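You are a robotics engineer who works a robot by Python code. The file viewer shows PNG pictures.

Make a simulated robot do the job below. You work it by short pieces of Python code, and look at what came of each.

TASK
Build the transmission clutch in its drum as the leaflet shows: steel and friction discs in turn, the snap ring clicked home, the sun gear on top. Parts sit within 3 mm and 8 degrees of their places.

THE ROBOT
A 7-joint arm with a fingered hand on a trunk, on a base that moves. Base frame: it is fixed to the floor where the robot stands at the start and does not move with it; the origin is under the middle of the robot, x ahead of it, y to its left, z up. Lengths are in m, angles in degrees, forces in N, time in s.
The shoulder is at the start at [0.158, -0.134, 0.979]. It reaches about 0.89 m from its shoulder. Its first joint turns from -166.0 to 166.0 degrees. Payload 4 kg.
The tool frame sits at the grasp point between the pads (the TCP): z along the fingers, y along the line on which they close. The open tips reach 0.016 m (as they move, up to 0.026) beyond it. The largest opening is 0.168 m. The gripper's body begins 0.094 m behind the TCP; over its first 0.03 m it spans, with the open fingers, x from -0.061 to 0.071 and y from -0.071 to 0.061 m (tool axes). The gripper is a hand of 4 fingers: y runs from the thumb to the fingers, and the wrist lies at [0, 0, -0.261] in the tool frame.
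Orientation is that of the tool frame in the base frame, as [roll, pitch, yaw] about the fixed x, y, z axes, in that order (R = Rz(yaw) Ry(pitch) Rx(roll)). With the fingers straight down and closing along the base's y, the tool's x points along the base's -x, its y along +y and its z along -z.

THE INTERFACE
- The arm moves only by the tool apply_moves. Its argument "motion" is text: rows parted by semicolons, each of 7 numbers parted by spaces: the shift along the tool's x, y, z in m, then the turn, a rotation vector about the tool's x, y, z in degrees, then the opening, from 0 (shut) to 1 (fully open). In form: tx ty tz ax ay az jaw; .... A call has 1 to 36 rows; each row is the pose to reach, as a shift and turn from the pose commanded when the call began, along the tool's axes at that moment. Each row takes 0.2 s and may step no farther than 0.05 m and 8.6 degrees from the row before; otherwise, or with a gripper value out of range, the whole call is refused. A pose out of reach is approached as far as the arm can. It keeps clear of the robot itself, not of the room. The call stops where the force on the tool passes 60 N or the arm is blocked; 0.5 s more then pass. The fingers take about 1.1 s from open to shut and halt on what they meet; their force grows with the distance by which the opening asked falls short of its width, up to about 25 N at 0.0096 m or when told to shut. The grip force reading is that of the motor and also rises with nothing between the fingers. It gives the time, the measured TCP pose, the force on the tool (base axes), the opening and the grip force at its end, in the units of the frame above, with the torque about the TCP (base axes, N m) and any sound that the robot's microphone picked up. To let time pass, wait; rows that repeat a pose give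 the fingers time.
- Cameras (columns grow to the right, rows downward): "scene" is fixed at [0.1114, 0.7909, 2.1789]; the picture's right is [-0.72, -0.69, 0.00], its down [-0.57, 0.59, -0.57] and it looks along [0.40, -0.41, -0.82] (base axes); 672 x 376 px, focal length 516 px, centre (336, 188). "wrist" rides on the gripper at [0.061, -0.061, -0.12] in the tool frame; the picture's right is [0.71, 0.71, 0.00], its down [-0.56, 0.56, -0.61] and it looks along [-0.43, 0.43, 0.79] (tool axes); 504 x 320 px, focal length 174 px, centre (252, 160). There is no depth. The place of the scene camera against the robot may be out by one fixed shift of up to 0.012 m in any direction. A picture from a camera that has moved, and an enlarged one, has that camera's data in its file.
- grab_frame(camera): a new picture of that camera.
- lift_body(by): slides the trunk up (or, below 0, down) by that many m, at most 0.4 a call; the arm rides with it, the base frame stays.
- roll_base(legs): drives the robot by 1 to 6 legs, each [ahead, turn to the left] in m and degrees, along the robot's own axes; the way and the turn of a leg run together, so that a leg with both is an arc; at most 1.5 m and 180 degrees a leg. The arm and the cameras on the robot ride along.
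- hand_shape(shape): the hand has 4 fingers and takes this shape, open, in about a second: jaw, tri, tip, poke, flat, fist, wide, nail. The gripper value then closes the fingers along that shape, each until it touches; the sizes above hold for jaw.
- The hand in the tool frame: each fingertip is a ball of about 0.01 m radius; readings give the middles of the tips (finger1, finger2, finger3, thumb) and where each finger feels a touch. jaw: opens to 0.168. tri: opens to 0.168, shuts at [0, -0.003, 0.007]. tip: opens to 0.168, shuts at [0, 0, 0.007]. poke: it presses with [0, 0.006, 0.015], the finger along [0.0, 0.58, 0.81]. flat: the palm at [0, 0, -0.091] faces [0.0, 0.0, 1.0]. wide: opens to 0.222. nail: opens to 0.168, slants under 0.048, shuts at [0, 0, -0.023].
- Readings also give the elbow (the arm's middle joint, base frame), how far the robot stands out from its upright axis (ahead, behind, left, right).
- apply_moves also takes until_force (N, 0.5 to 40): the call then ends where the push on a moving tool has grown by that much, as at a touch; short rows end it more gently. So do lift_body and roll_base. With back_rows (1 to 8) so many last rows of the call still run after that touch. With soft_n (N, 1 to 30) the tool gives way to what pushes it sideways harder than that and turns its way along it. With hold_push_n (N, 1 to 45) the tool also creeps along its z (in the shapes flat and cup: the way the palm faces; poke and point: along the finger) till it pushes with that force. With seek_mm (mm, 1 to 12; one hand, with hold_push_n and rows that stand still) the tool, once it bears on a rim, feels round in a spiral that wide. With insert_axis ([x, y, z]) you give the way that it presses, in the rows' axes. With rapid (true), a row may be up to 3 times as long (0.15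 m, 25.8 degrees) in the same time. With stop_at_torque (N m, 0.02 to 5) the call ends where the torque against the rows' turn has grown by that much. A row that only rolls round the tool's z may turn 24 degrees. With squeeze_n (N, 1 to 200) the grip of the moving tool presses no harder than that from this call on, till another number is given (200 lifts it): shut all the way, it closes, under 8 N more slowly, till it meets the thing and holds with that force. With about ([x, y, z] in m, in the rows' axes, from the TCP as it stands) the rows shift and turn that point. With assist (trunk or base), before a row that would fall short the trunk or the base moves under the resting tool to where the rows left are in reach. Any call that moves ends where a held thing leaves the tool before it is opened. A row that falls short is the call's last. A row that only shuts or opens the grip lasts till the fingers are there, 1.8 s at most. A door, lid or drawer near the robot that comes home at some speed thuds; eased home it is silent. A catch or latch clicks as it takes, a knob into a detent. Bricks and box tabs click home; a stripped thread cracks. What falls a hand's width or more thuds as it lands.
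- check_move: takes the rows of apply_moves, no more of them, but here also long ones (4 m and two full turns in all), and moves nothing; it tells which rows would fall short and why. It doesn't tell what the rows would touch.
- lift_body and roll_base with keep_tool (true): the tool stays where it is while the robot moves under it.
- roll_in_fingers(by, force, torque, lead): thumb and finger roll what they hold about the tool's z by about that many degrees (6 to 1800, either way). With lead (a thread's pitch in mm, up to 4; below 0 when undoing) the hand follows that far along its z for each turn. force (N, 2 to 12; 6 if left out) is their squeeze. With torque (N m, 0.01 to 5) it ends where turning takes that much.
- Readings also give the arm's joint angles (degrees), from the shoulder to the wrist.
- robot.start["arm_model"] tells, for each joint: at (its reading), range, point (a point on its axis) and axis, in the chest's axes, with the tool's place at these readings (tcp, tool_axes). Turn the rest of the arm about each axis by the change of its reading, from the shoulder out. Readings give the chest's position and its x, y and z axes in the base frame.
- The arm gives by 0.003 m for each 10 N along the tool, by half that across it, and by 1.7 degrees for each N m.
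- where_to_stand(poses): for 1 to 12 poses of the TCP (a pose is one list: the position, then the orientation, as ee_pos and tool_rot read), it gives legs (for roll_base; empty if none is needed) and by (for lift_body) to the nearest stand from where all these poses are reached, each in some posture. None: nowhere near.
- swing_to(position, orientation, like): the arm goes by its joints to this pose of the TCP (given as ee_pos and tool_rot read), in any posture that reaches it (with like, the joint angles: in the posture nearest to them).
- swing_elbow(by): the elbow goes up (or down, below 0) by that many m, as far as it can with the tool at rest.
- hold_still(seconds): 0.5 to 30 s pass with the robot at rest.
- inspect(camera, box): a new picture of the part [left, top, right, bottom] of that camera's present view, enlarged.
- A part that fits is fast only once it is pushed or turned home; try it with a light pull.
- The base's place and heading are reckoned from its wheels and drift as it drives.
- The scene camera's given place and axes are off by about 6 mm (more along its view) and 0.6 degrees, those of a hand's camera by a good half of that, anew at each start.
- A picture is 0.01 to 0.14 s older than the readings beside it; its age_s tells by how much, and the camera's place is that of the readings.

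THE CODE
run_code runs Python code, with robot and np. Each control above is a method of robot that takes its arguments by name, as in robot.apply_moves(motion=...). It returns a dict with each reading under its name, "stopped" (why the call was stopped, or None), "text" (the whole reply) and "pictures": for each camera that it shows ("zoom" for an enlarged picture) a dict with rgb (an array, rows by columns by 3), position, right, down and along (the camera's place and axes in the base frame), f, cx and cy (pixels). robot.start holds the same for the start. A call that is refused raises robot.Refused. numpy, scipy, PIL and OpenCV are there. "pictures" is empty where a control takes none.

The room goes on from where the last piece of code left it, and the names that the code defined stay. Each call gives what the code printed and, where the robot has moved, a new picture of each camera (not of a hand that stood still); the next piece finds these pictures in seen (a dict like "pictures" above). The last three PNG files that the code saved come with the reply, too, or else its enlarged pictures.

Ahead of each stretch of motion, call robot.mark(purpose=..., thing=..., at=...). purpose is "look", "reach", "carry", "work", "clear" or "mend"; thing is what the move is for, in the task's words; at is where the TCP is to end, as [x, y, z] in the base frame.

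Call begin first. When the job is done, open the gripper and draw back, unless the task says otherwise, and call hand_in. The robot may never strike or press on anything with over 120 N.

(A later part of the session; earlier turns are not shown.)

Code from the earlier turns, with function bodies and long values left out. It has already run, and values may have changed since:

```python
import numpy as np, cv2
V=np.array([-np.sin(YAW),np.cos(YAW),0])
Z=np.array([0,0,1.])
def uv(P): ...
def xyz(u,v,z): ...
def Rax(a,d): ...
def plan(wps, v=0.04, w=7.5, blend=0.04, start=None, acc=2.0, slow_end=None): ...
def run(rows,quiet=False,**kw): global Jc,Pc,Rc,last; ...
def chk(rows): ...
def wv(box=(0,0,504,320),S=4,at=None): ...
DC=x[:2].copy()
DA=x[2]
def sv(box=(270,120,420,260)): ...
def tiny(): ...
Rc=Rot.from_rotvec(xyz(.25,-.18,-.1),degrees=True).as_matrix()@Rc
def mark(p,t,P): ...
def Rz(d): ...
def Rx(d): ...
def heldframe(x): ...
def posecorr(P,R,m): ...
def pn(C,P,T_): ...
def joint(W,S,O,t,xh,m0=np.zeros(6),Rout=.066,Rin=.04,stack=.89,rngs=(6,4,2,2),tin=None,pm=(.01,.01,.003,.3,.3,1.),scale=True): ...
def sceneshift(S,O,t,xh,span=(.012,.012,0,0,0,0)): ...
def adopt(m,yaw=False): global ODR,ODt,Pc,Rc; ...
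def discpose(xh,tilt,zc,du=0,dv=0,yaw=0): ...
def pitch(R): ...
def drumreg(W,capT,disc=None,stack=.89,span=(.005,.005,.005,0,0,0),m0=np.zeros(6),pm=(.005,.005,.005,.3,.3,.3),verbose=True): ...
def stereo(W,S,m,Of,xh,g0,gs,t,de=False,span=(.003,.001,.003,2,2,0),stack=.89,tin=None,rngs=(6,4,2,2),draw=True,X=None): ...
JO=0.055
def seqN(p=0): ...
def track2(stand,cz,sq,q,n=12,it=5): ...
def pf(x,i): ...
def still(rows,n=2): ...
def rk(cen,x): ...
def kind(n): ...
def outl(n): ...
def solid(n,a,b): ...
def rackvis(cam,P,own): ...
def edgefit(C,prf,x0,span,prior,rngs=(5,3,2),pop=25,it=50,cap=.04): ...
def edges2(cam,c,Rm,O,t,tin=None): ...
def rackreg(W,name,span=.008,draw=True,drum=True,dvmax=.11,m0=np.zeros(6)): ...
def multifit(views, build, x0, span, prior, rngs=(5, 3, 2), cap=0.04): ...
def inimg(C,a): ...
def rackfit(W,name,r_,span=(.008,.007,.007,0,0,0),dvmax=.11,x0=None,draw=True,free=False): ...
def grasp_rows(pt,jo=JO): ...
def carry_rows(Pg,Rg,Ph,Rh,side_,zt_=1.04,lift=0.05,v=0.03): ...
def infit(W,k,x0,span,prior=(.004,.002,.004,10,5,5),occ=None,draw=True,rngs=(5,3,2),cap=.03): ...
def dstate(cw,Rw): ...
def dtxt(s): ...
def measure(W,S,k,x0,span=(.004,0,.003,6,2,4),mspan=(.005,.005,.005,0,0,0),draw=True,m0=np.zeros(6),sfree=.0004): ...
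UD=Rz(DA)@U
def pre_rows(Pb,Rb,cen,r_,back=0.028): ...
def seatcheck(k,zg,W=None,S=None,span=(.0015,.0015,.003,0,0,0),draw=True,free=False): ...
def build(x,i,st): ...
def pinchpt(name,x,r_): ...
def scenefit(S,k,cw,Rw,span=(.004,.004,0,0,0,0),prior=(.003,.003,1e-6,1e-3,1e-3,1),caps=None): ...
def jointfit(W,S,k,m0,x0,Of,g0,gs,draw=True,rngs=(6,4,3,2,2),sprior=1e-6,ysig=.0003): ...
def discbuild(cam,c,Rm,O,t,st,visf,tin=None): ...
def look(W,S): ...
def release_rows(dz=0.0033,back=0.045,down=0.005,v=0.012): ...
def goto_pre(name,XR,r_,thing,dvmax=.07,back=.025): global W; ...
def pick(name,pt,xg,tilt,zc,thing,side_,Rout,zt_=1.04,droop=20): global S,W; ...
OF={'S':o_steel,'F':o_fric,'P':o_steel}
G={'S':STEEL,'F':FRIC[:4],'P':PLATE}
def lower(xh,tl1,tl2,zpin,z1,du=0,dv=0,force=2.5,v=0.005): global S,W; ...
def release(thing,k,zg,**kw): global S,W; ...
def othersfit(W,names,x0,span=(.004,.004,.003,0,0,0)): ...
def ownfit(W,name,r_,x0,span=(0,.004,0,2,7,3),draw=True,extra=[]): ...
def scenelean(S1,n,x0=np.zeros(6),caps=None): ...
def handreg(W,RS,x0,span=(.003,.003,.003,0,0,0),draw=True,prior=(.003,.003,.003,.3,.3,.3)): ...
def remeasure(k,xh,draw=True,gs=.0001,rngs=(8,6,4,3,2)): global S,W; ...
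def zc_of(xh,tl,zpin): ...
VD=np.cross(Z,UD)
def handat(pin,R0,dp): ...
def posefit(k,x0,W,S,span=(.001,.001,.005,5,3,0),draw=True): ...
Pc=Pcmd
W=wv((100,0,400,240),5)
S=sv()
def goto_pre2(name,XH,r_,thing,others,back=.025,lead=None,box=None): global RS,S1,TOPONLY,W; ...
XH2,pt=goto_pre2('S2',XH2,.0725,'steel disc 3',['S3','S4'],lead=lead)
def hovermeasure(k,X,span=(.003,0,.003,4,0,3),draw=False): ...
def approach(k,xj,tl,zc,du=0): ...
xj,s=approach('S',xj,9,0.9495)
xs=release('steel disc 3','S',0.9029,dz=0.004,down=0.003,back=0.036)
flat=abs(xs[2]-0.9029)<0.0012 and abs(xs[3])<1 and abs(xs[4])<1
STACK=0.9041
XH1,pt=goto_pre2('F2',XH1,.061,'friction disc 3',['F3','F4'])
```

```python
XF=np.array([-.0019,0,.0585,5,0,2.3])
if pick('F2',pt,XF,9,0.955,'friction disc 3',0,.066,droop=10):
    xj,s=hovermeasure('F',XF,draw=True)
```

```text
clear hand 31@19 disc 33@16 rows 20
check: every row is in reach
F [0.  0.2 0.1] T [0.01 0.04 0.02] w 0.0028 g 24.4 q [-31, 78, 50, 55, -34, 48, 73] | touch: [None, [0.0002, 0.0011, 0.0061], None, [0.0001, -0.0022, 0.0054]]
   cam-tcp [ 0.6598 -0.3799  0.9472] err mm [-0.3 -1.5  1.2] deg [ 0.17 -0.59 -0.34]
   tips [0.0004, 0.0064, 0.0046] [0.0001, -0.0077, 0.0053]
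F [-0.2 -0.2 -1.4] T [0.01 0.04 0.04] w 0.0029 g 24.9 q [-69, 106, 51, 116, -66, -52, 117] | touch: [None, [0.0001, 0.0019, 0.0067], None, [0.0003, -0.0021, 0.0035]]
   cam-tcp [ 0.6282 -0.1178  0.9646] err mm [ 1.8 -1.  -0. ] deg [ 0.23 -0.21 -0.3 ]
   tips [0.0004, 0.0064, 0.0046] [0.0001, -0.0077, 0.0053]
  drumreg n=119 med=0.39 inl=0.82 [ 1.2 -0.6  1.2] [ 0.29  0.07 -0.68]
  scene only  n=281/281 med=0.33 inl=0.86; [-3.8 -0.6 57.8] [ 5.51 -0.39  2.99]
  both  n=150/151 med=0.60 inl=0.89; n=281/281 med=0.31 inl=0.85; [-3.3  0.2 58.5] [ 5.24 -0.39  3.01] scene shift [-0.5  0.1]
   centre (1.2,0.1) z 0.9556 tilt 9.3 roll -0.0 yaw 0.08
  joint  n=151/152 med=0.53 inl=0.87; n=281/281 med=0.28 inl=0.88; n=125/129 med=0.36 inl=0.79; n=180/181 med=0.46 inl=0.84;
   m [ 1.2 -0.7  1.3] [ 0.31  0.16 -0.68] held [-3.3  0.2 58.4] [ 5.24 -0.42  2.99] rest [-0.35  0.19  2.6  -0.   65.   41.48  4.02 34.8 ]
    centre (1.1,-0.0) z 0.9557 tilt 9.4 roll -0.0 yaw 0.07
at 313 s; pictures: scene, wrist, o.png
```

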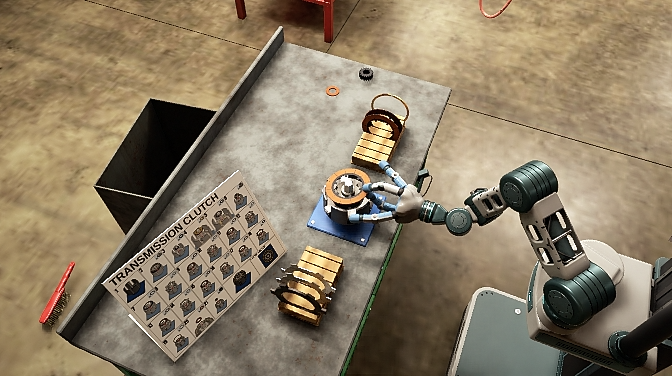

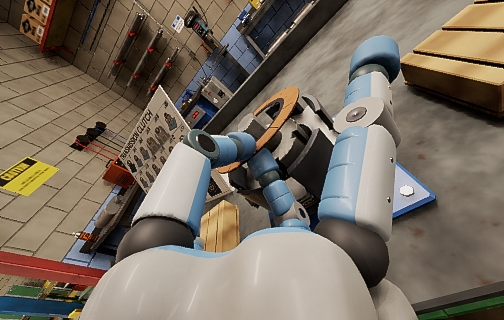

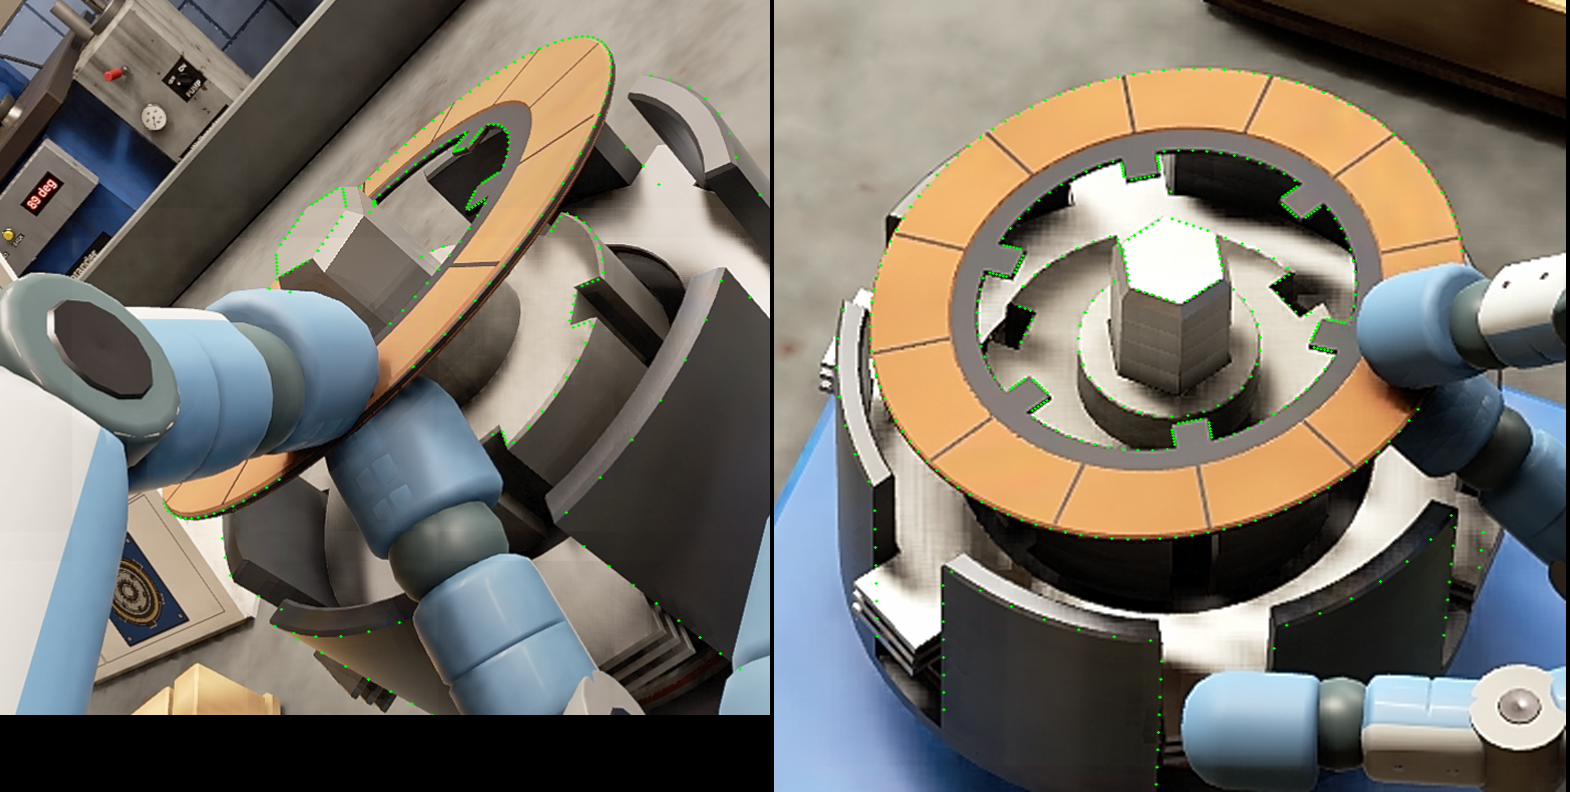

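```python
xj,s=approach('F',xj,9.3,0.939,du=0.0005)
def need(r_,p): a=np.radians(39-p); return 0.0086+(0.0784-r_)*np.tan(a)+0.010/np.cos(a)
if np.hypot(s[0]-.5,s[1])<1.6 and abs(s[5])<0.8:
    adopt(xj[:6]); xh=xj[6:12].copy(); tl=9.3
    zp=STACK+need(xh[2],tl-xh[3])+0.0006; print('zp',zp)
    P1,R1=discpose(xh,tl,s[2]-0.001,0.0005); P2,R2=discpose(xh,tl,0.933,0.0005); P3,R3=discpose(xh,tl,zc_of(xh,tl,zp),0.0002)
    r=run(still(plan([(P1,R1,0),(P2,R2,0),(P3,R3,0)],v=0.003,w=1,blend=0.001,acc=1,slow_end=1),1),until_force=2.5)
    xj,s=remeasure('F',xh)
```

```text
joint  n=149/152 med=0.48 inl=0.88; n=281/281 med=0.30 inl=0.89; n=123/130 med=0.44 inl=0.80; n=194/194 med=0.53 inl=0.82;
   m [ 0.1 -0.3  0. ] [-0.02  0.1   0.05] held [-3.3  0.  58.3] [ 5.43 -0.29  2.71] rest [-0.28  0.2   2.6   0.   65.   41.5   4.   34.98]
    centre (0.5,-0.2) z 0.9389 tilt 9.6 roll -0.1 yaw -0.25
zp 0.9396653742482083
F [0.7 0.4 0.4] T [-0.    0.16  0.  ] w 0.0029 g 25.1 q [-72, 109, 58, 111, -69, -53, 113] | touch: [None, [0.0001, 0.0001, 0.0048], None, [-0.0003, -0.0022, 0.004]]
   cam-tcp [ 0.6275 -0.1188  0.9405] err mm [ 0.7 -1.   0.4] deg [-0.25 -0.59  0.16]
  joint  n=132/132 med=0.37 inl=0.88; n=268/268 med=0.37 inl=0.88; n=122/127 med=0.29 inl=0.85; n=217/218 med=0.42 inl=0.85;
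   m [-0.2 -0.  -0.2] [-0.15 -0.22 -0.22] held [-3.5 -0.1 58.3] [ 6.08 -0.24  3.16] rest [-0.23  0.19  2.6  -0.   65.   41.49  3.98 34.86]
    centre (-0.1,-0.1) z 0.9298 tilt 9.7 roll -0.0 yaw 0.22
at 316 s; pictures: scene, wrist, o.png
```

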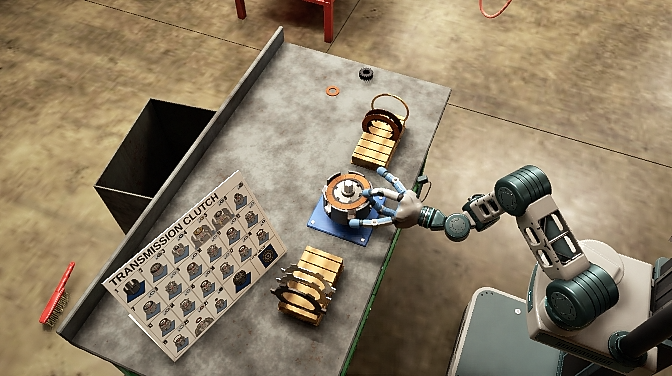

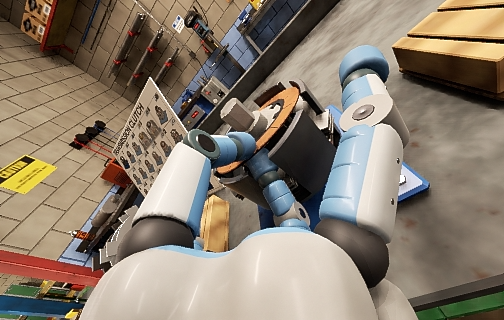

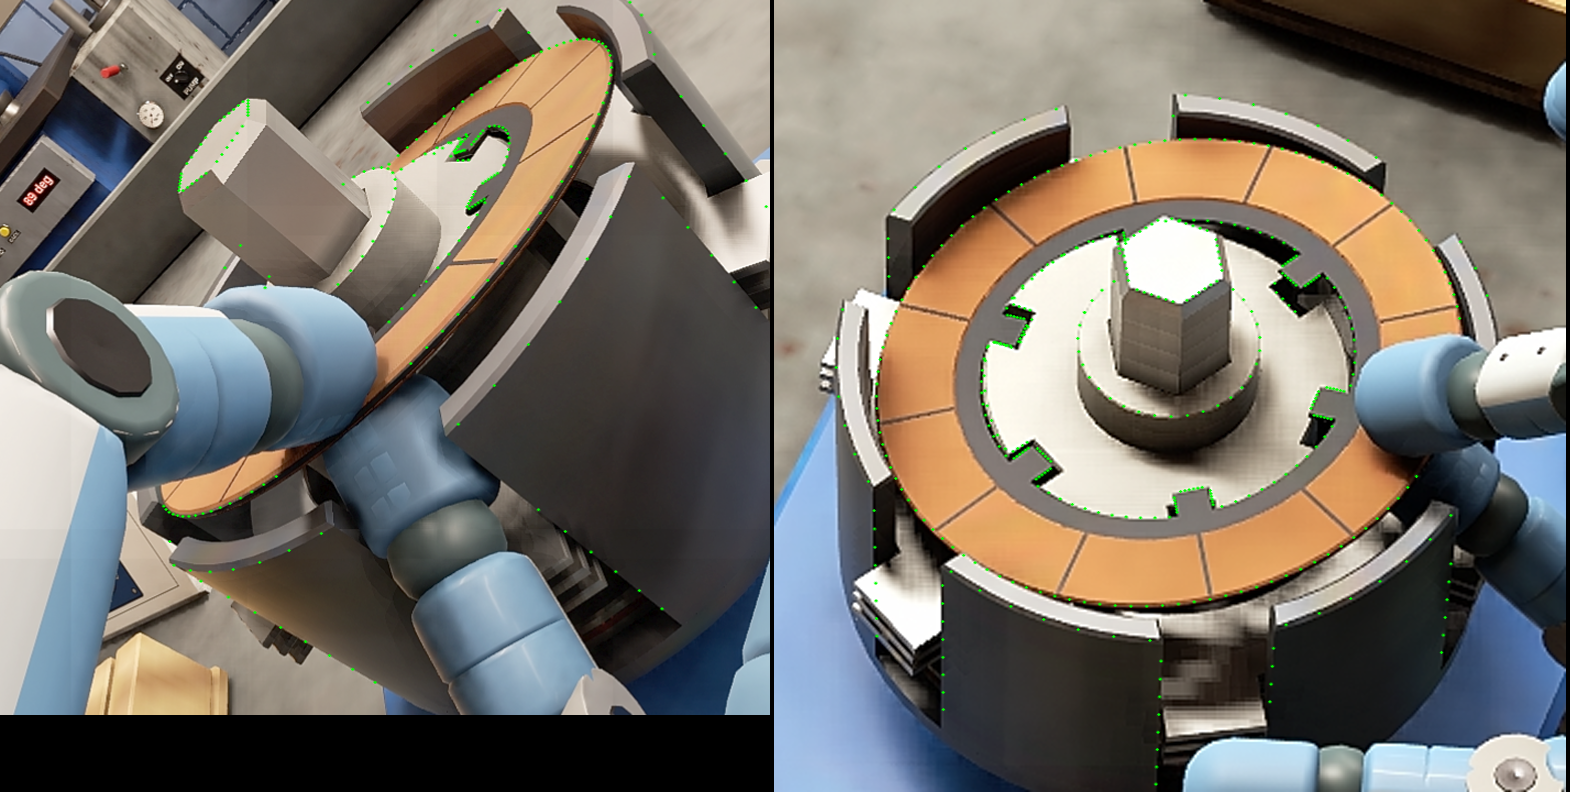

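```python
def slide_in(xh,p1=24,sl=0.004,sq=8,n=9,pull=0.008):
    global W,S
    pin0=Pc+Rc[:,2]*0.007; R0=Rc.copy(); p0=pitch(Rc); z0=STACK+need(xh[2],p0)
    def at(du,dz,dp): R=Rax(VD,dp)@R0; return pin0-UD*du+Z*dz-R[:,2]*0.007,R,0
    rows=[at(0.0022,0,0.5)]
    for t in np.linspace(0,1,n+1)[1:]:
        p=p0+0.5+(p1-p0-0.5)*t; rows.append(at(0.0022+(pull-0.0022)*t,STACK+need(xh[2]+sl*t,p)-z0,p-p0))
    print('end pinch z %.4f'%(rows[-1][0]+rows[-1][1][:,2]*.007)[2]); chk(rows)
    mark('work','friction disc',rows[-1][0])
    r=run(rows[:1],quiet=True); r=run(rows[1:],squeeze_n=sq,until_force=14)
    W=wv((100,0,400,240),5); S=sv(); look(W,S); return r
adopt(xj[:6]); xh=xj[6:12].copy()
r=slide_in(xh)
```

```text
end pinch z 0.9277
check: every row is in reach
F [ 3.9  0.5 -1.4] T [ 0.01 -0.07  0.  ] w 0.0016 g 8.2 q [-57, 89, 34, 127, -36, -39, 142] | touch: [None, [0.0003, 0.0008, 0.0041], None, [0.001, -0.0028, 0.0078]]
   cam-tcp [ 0.6207 -0.1172  0.9305] err mm [ 1.5  0.6 -0. ] deg [ 0.09 -0.62  0.61]
at 319 s; pictures: scene, wrist, o.png
```

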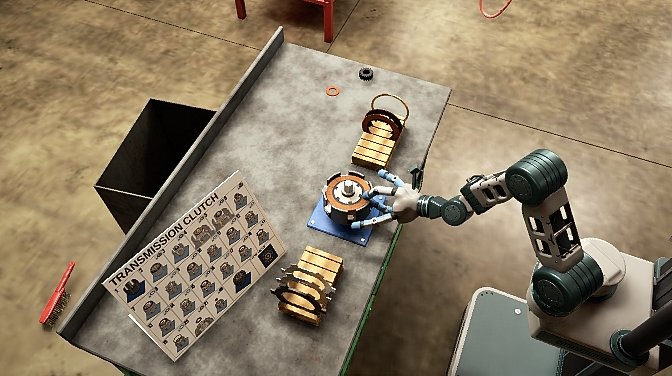

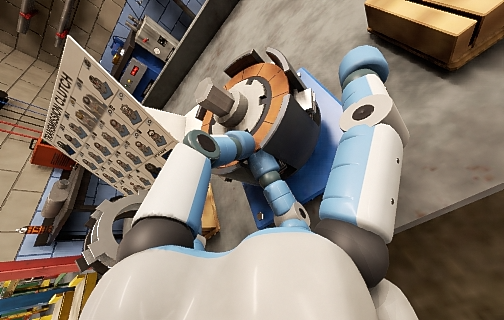

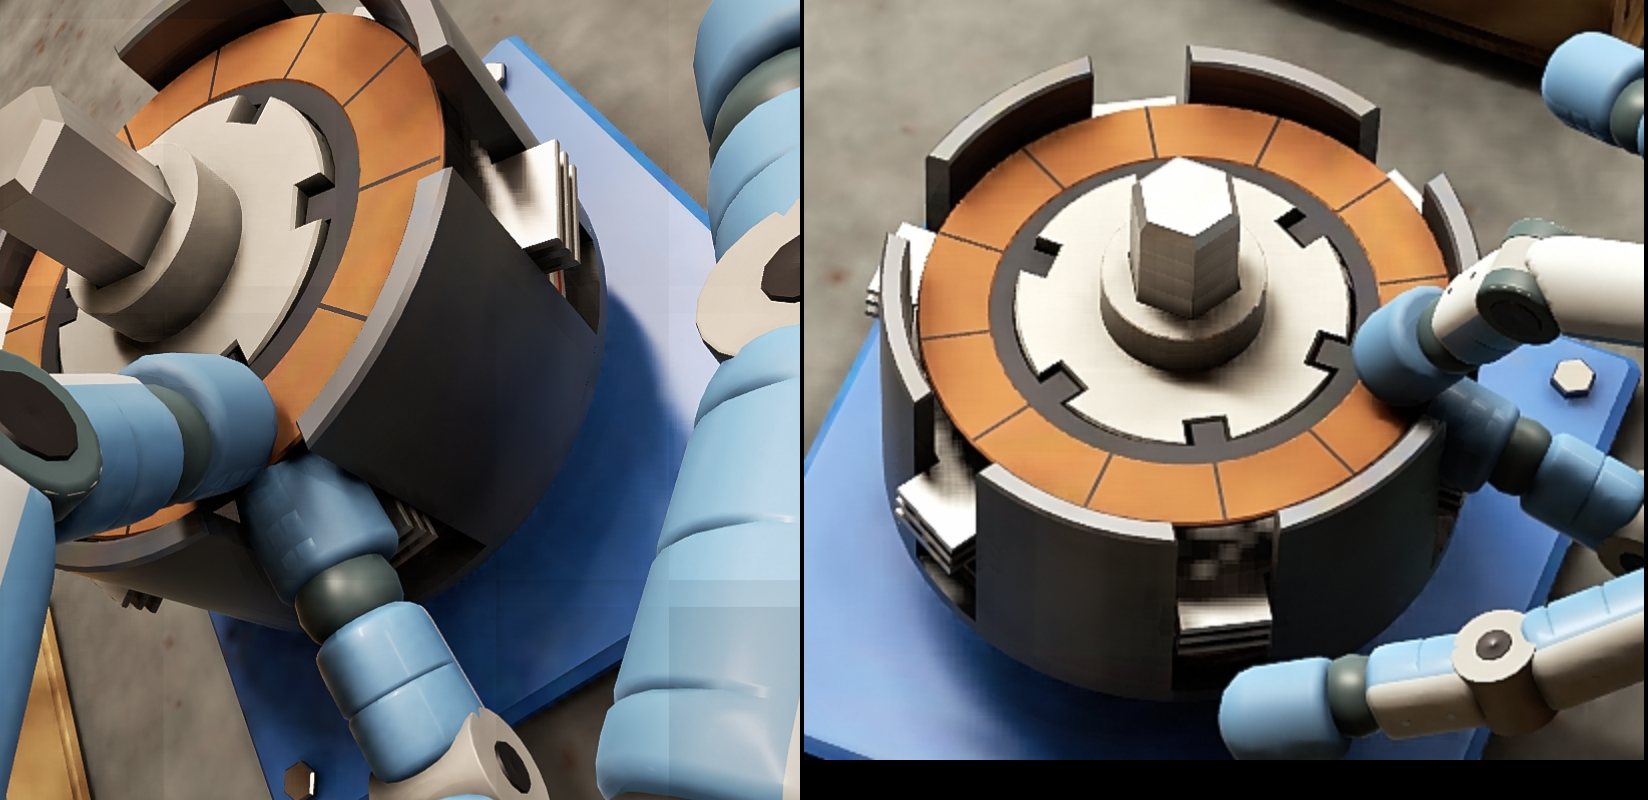

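```python
xs,m,(cw,Rw)=posefit('F',[0,0,.9245,2,0,0],W,S,span=(.001,.001,.002,2,1.5,0),draw=False); tiny()
print('near inner z',(cw+Rw[:,0]*.0415)[2],'far',(cw-Rw[:,0]*.0415)[2])
P_,R_=posecorr(Pc,Rc,m)
for tp in (r['touch'][1],r['touch'][3]): print((uv(P_+R_@np.array(tp))-[DC[0],DC[1],0]).round(4))
```

```text
drumreg n=201 med=0.77 inl=0.73 [1.6 0.6 0.6] [ 0.   -0.25  0.01]
  pose  n=248/248 med=0.59 inl=0.72; n=119/125 med=0.56 inl=0.75; centre (-1.2,0.3) z 0.9244 tilt 3.1 roll -2.9 yaw 0.05
near inner z 0.926600975139139 far 0.9221619235934683
[-0.0669 -0.0007  0.9288]
[-0.0621 -0.0015  0.9306]
at 319 s; pictures: t.png
```

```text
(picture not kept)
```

```python
def slide_off(thing,dp=4,dz=0.0027):
    global W,S
    pin0=Pc+Rc[:,2]*0.007; R0=Rc.copy()
    def at(du,dz,dp,j=0): R=Rax(VD,dp)@R0; return pin0-UD*du+Z*dz-R[:,2]*0.007,R,j
    rows=[at(.001,-dz*.45,dp*.5),at(.002,-dz,dp),at(.005,-dz-.0007,dp),at(.011,-dz-.0015,dp),at(.021,-dz,dp,.02),at(.034,.004,dp,JO)]
    mark('clear',thing,rows[-1][0]); r=run(rows)
    W=wv((100,0,400,240),5); S=sv(); look(W,S); return r
r=slide_off('friction disc 3')
xs,m=seatcheck('F',0.9045,W,S,draw=False)
```

```text
F [ 0.3 -0.  -0.9] T [ 0.03 -0.03  0.01] w 0.0077 g 0.0 q [-58, 92, 27, 134, -35, -34, 141]
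   cam-tcp [ 0.5841 -0.1193  0.9348] err mm [-1.4 -1.3 -0.1] deg [-0.04 -0.54  0.61]
  drumreg n=255 med=0.67 inl=0.78 [-1.5  0.   1.7] [0.03 0.2  0.09]
  seat  n=161/164 med=0.51 inl=0.83; n=73/93 med=0.64 inl=0.64; centre (0.1,0.2) z 0.9046 tilt -0.5 roll 0.3 yaw -0.24
at 321 s; pictures: scene, wrist, o.png
```

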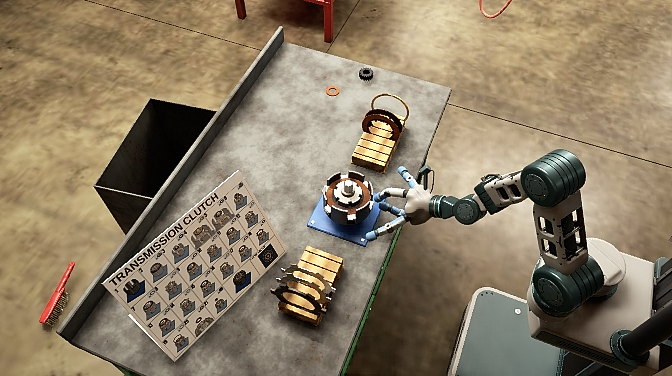

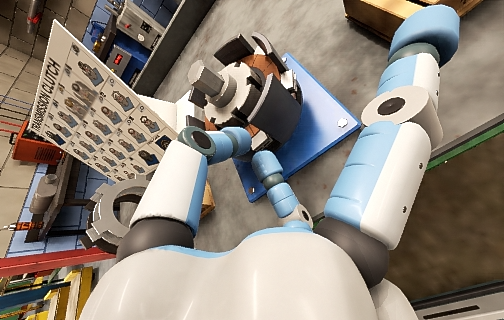

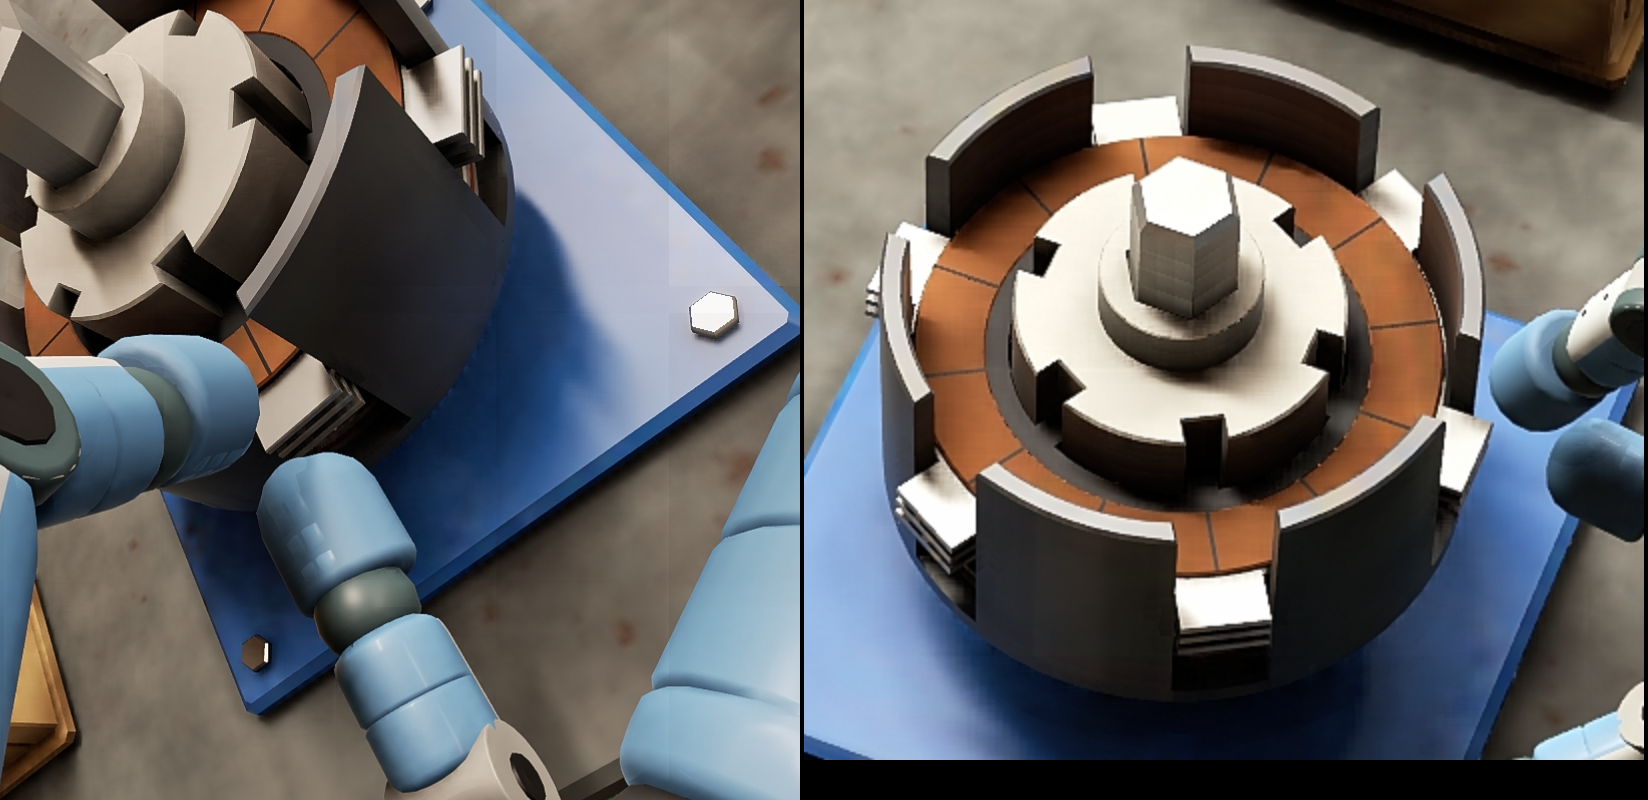

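```python
STACK=0.9066
XH2[:3]+=[-.0005,0,0]
XH2,pt=goto_pre2('S3',XH2,.0735,'steel disc 4',['S4'])
```

```text
S3  n=287/287 med=0.24 inl=0.91; [-0.   3.5 -0. ] [ 0.16 -0.88  0.04]
S4  n=302/302 med=0.31 inl=0.91; [0.1 1.  0. ] [0.13 1.08 0.07]
clear hand 22@14 rows 15
check: every row is in reach
F [ 0.3  0.6 -0.8] T [-0.04 -0.    0.  ] w 0.0079 g 0.1 q [-64, 42, 30, 83, 13, 38, 100]
   cam-tcp [0.6328 0.1698 0.9904] err mm [-2.4  0.2  0.8] deg [-0.23 -0.31  0.68]
  hand  n=456/457 med=0.36 inl=0.91; [-0.4 -3.6 -3.3] [ 0.46  0.6  -0.03]
  pinch in tool [-0.8  0.3 33.2]
at 324 s; pictures: scene, wrist, o.png
```

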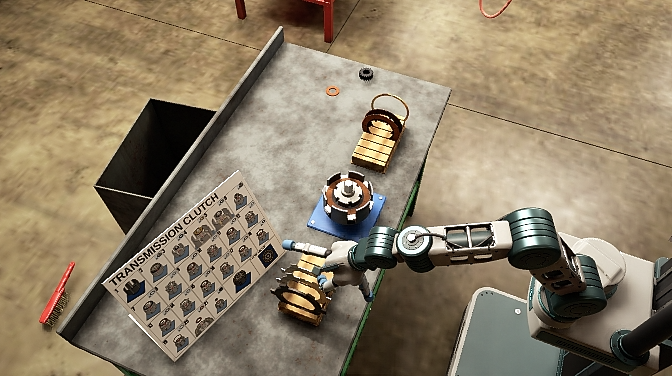

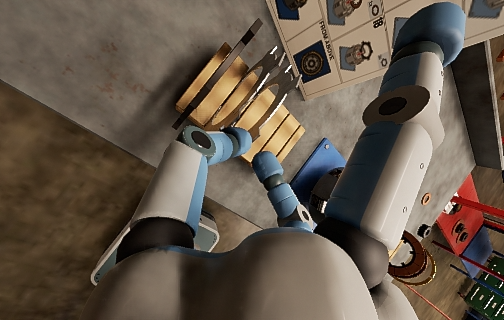

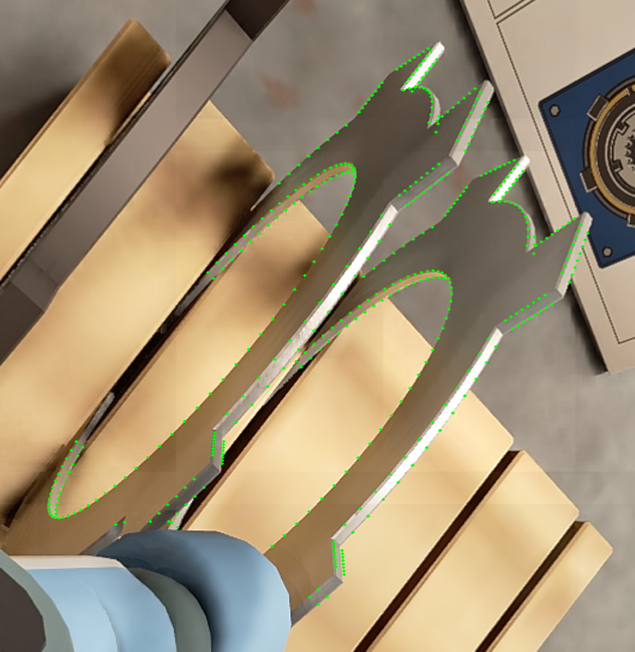

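```python
XS=np.array([-.0075,0,.0703,12.5,-1.4,5.6])
if pick('S3',pt,XS,9.5,0.957,'steel disc 4',-1,.079):
    xj,s=hovermeasure('S',XS,draw=True)
```

```text
clear hand 36@20 disc 31@20 rows 21
check: every row is in reach
F [-0.1 -0.  -0.3] T [ 0.    0.01 -0.02] w 0.0001 g 25.1 q [-62, 41, 34, 82, 13, 35, 100] | touch: [None, [-0.0003, 0.0015, 0.006], None, [-0.0003, -0.001, 0.0064]]
   cam-tcp [0.646  0.1687 0.9681] err mm [-1.7 -0.7  1.6] deg [-0.21 -0.28  0.61]
   tips [-0.0007, 0.0086, 0.0057] [-0.0005, -0.0071, 0.0064]
F [ 0.   0.  -1.2] T [-0.    0.05  0.04] w 0.0001 g 24.8 q [-82, 116, 60, 106, -74, -59, 111] | touch: [None, [-0.0005, 0.001, 0.0068], None, [-0.0002, -0.0023, 0.0048]]
   cam-tcp [ 0.6148 -0.1176  0.9693] err mm [ 0.2 -0.1  1. ] deg [ 0.05 -0.44  0.7 ]
   tips [-0.0001, 0.0069, 0.0053] [-0.0005, -0.0071, 0.0064]
  drumreg n=143 med=0.40 inl=0.87 [-0.4  0.5  0.4] [ 0.17 -0.04  0.34]
  scene only  n=282/282 med=0.25 inl=0.99; [-8.4 -0.1 71. ] [12.41 -1.93  6.22]
  both  n=157/158 med=0.64 inl=0.78; n=282/282 med=0.28 inl=0.99; [-8.9 -0.2 71.7] [12.41 -1.84  6.28] scene shift [-0.6 -0.5]
   centre (1.0,2.3) z 0.9574 tilt 9.4 roll 0.2 yaw 1.08
  joint  n=156/158 med=0.60 inl=0.74; n=282/282 med=0.26 inl=0.99; n=146/146 med=0.41 inl=0.86; n=191/191 med=0.57 inl=0.91;
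   m [-0.6  0.5  0.4] [ 0.17 -0.07  0.28] held [-8.7 -0.3 71.2] [12.48 -1.83  6.34] rest [-0.07 -0.    2.    0.   66.03 47.3  10.97 78.39]
    centre (0.4,2.1) z 0.9577 tilt 9.4 roll 0.1 yaw 1.08
at 332 s; pictures: scene, wrist, o.png
```

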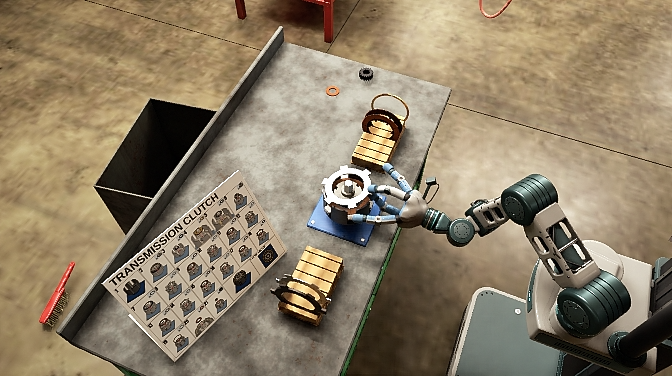

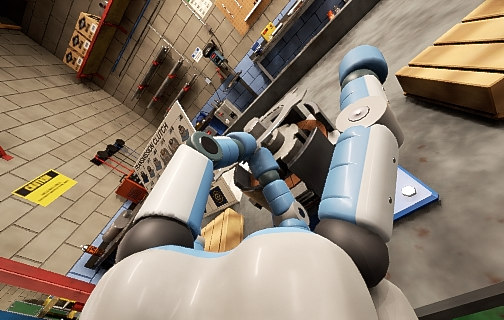

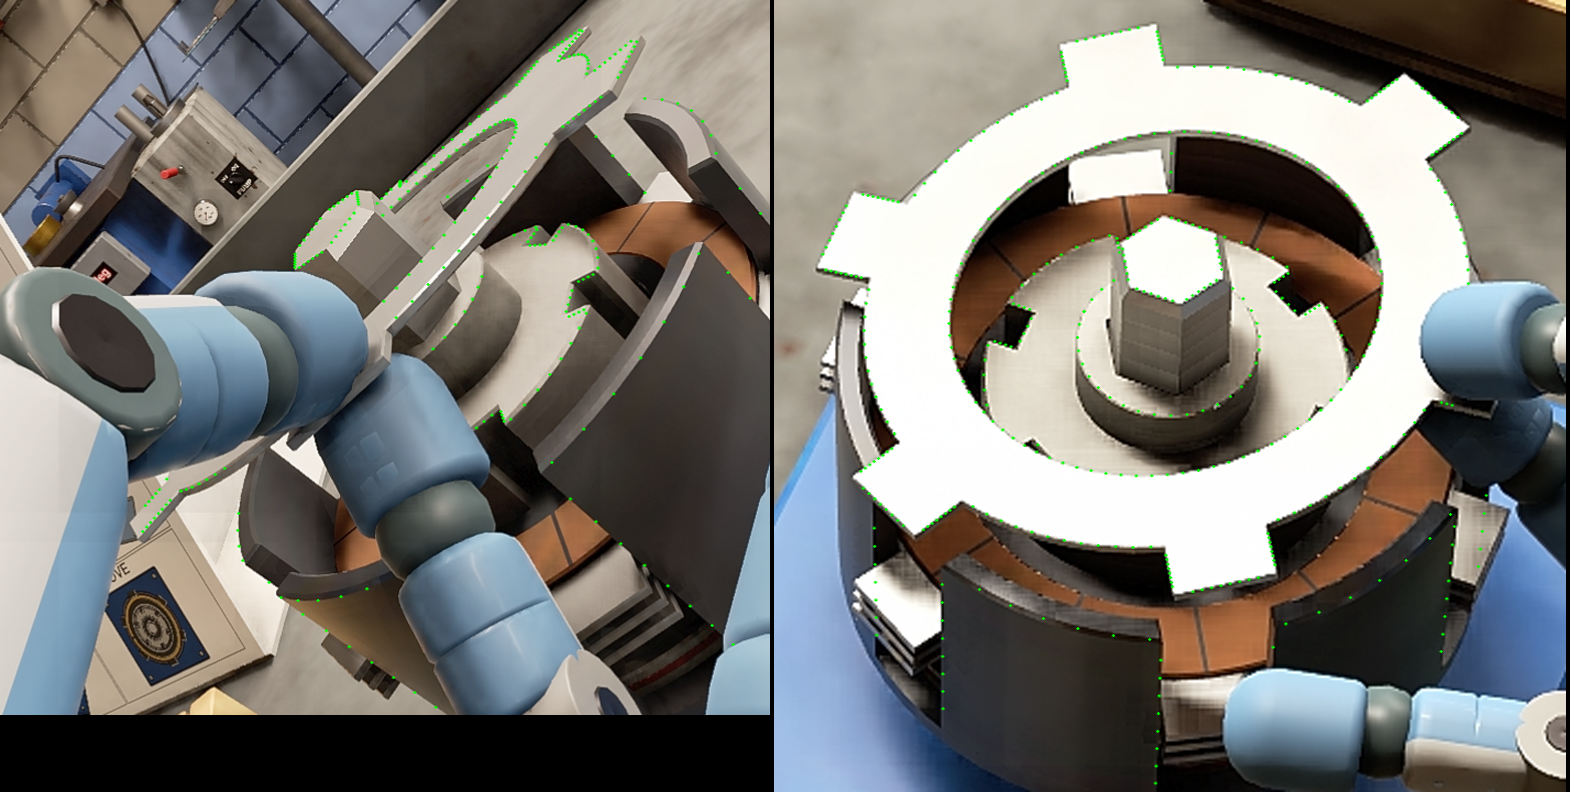

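```python
xj,s=approach('S',xj,9.5,0.950)
if np.hypot(s[0],s[1])<1.6 and abs(s[5])<0.8:
    adopt(xj[:6]); xh=xj[6:12].copy()
    r=lower(xh,9.5,10.2,0.9041+need(xh[2],10.2-xh[3]),0.948)
```

```text
joint  n=159/160 med=0.54 inl=0.82; n=280/280 med=0.28 inl=0.98; n=130/130 med=0.33 inl=0.89; n=199/199 med=0.53 inl=0.84;
   m [-0.6 -0.7 -0.1] [ 0.03 -0.07 -0.13] held [-8.7 -0.4 71. ] [12.41 -1.81  6.41] rest [-0.06  0.14  2.    0.   66.04 47.3  10.95 78.39]
    centre (-0.7,-0.9) z 0.9501 tilt 9.4 roll -0.1 yaw -0.06
F [-0.7  0.8 -0.9] T [-0.03  0.06  0.01] w 0.0001 g 25.5 q [-82, 116, 67, 102, -75, -61, 109] STOP stopped in row 7: the force on the tool changed by as much as was asked; th | touch: [None, [-0.0012, 0.0007, 0.0073], None, [0.0008, -0.0022, 0.0051]]
   cam-tcp [ 0.6137 -0.1193  0.9344] err mm [-0.2 -1.8  2.5] deg [-0.33 -0.4   0.36]
at 335 s; pictures: scene, wrist, o.png
```

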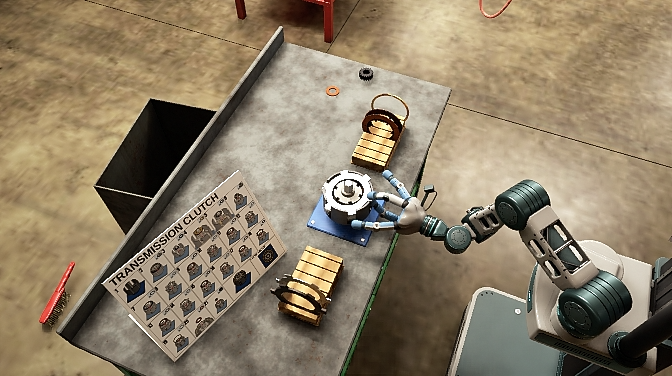

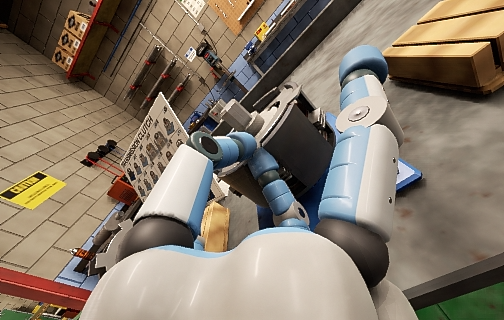

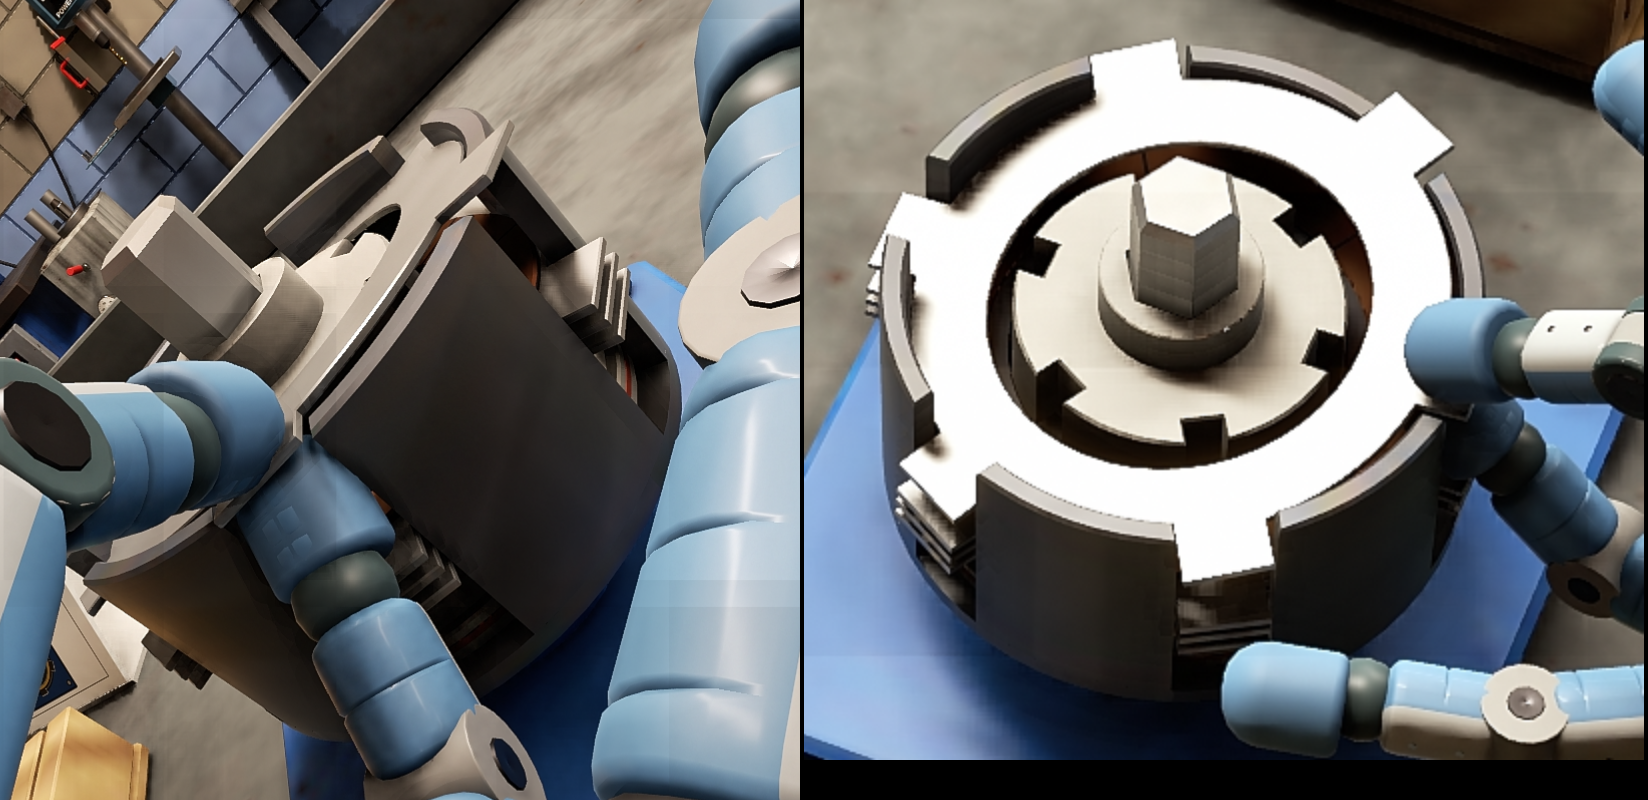

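```python
Pcmd,Rcmd=Pc.copy(),Rc.copy()
m,xh2,s=measure(W,S,'S',xh,span=(.002,0,.002,5,8,2),draw=False,sfree=.002,mspan=(.003,.003,.003,0,0,0))
xj,s=jointfit(W,S,'S',m,xh2[:6],OF['S'],G['S'],[.0001]*4,sprior=.001,ysig=.002)
def tabreport(xj,k='S'):
    P_,R_=posecorr(Pc,Rc,xj[:6]);c,Rm=heldframe(xj[6:12]);cw=P_+R_@c;Rw=R_@Rm
    for a in range(0,360,60):
        e=np.array([np.cos(np.radians(a)),np.sin(np.radians(a)),0]);q=cw+Rw@e*.0705-xyz(*DC,0);t_=Rz(DA+a)@(-V)
        print('   tab',a,'side offset %.1f mm z %.4f'%(q@t_*1000,q[2]))
tabreport(xj)
```

```text
drumreg n=132 med=0.54 inl=0.82 [0.5 1.  1. ] [ 0.31  0.74 -0.28]
  scene only  n=264/264 med=0.23 inl=0.93; [-9.5 -0.1 70.6] [ 9.37 -5.81  6.21]
  both  n=128/137 med=0.66 inl=0.79; n=263/263 med=0.36 inl=0.94; [-9.  -0.  72.2] [ 9.68 -5.77  6.18] scene shift [-1.3  0.3]
   centre (1.8,-0.6) z 0.9251 tilt 8.3 roll 4.3 yaw 0.38
  joint  n=139/143 med=0.67 inl=0.78; n=265/265 med=0.26 inl=0.94; n=137/138 med=0.59 inl=0.77; n=251/253 med=0.50 inl=0.88;
   m [0.4 1.2 0.7] [ 0.23  0.55 -0.36] held [-9.  -0.2 70.8] [ 9.73 -5.86  6.26] rest [ 0.03  0.17  2.    0.   66.02 47.33 10.96 78.41]
    centre (0.4,-0.4) z 0.9254 tilt 8.1 roll 4.4 yaw 0.38
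   tab 0 side offset 0.1 mm z 0.9354
   tab 60 side offset 1.1 mm z 0.9351
   tab 120 side offset 0.2 mm z 0.9251
   tab 180 side offset -0.7 mm z 0.9154
   tab 240 side offset -0.1 mm z 0.9157
   tab 300 side offset -0.1 mm z 0.9257
at 335 s; pictures: o.png
```

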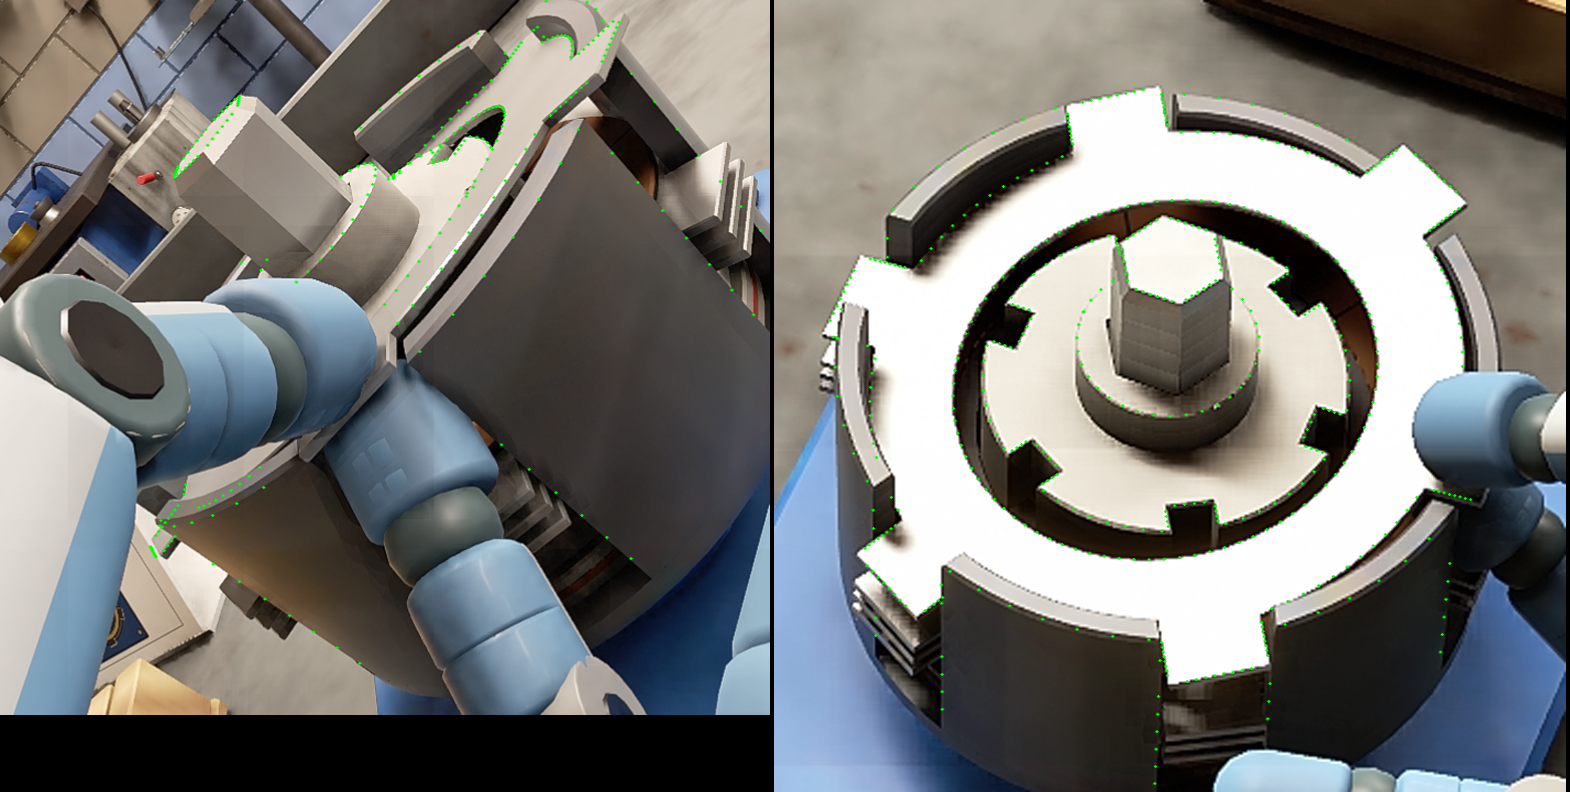

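```python
adopt(xj[:6]); 
P_,R_=Pc.copy(),Rc.copy(); cw=P_+R_@heldframe(xj[6:12])[0]
D=Rz(-0.35); Pn=cw+D@(P_-cw)+xyz(-0.0011,0.0005,0); Rn=D@R_
mark('mend','steel disc 4',Pn-Z*.002)
r=run([(Pn+Z*.0003,Rn,0),(Pn,Rn,0),(Pn-Z*.001,Rn,0),(Pn-Z*.002,Rn,0),(Pn-Z*.002,Rn,0)])
W=wv((100,0,400,240),5); S=sv(); look(W,S)
```

```text
F [-0.8 -0.7 -1.4] T [-0.03  0.14  0.02] w 0.0001 g 25.5 q [-83, 117, 67, 102, -75, -61, 109] | touch: [None, [-0.0003, 0.0015, 0.007], None, [0.0006, -0.0026, 0.0049]]
   cam-tcp [ 0.6131 -0.1156  0.9331] err mm [0.1 1.5 0.1] deg [-0.16 -0.5   0.72]
at 336 s; pictures: scene, wrist, o.png
```

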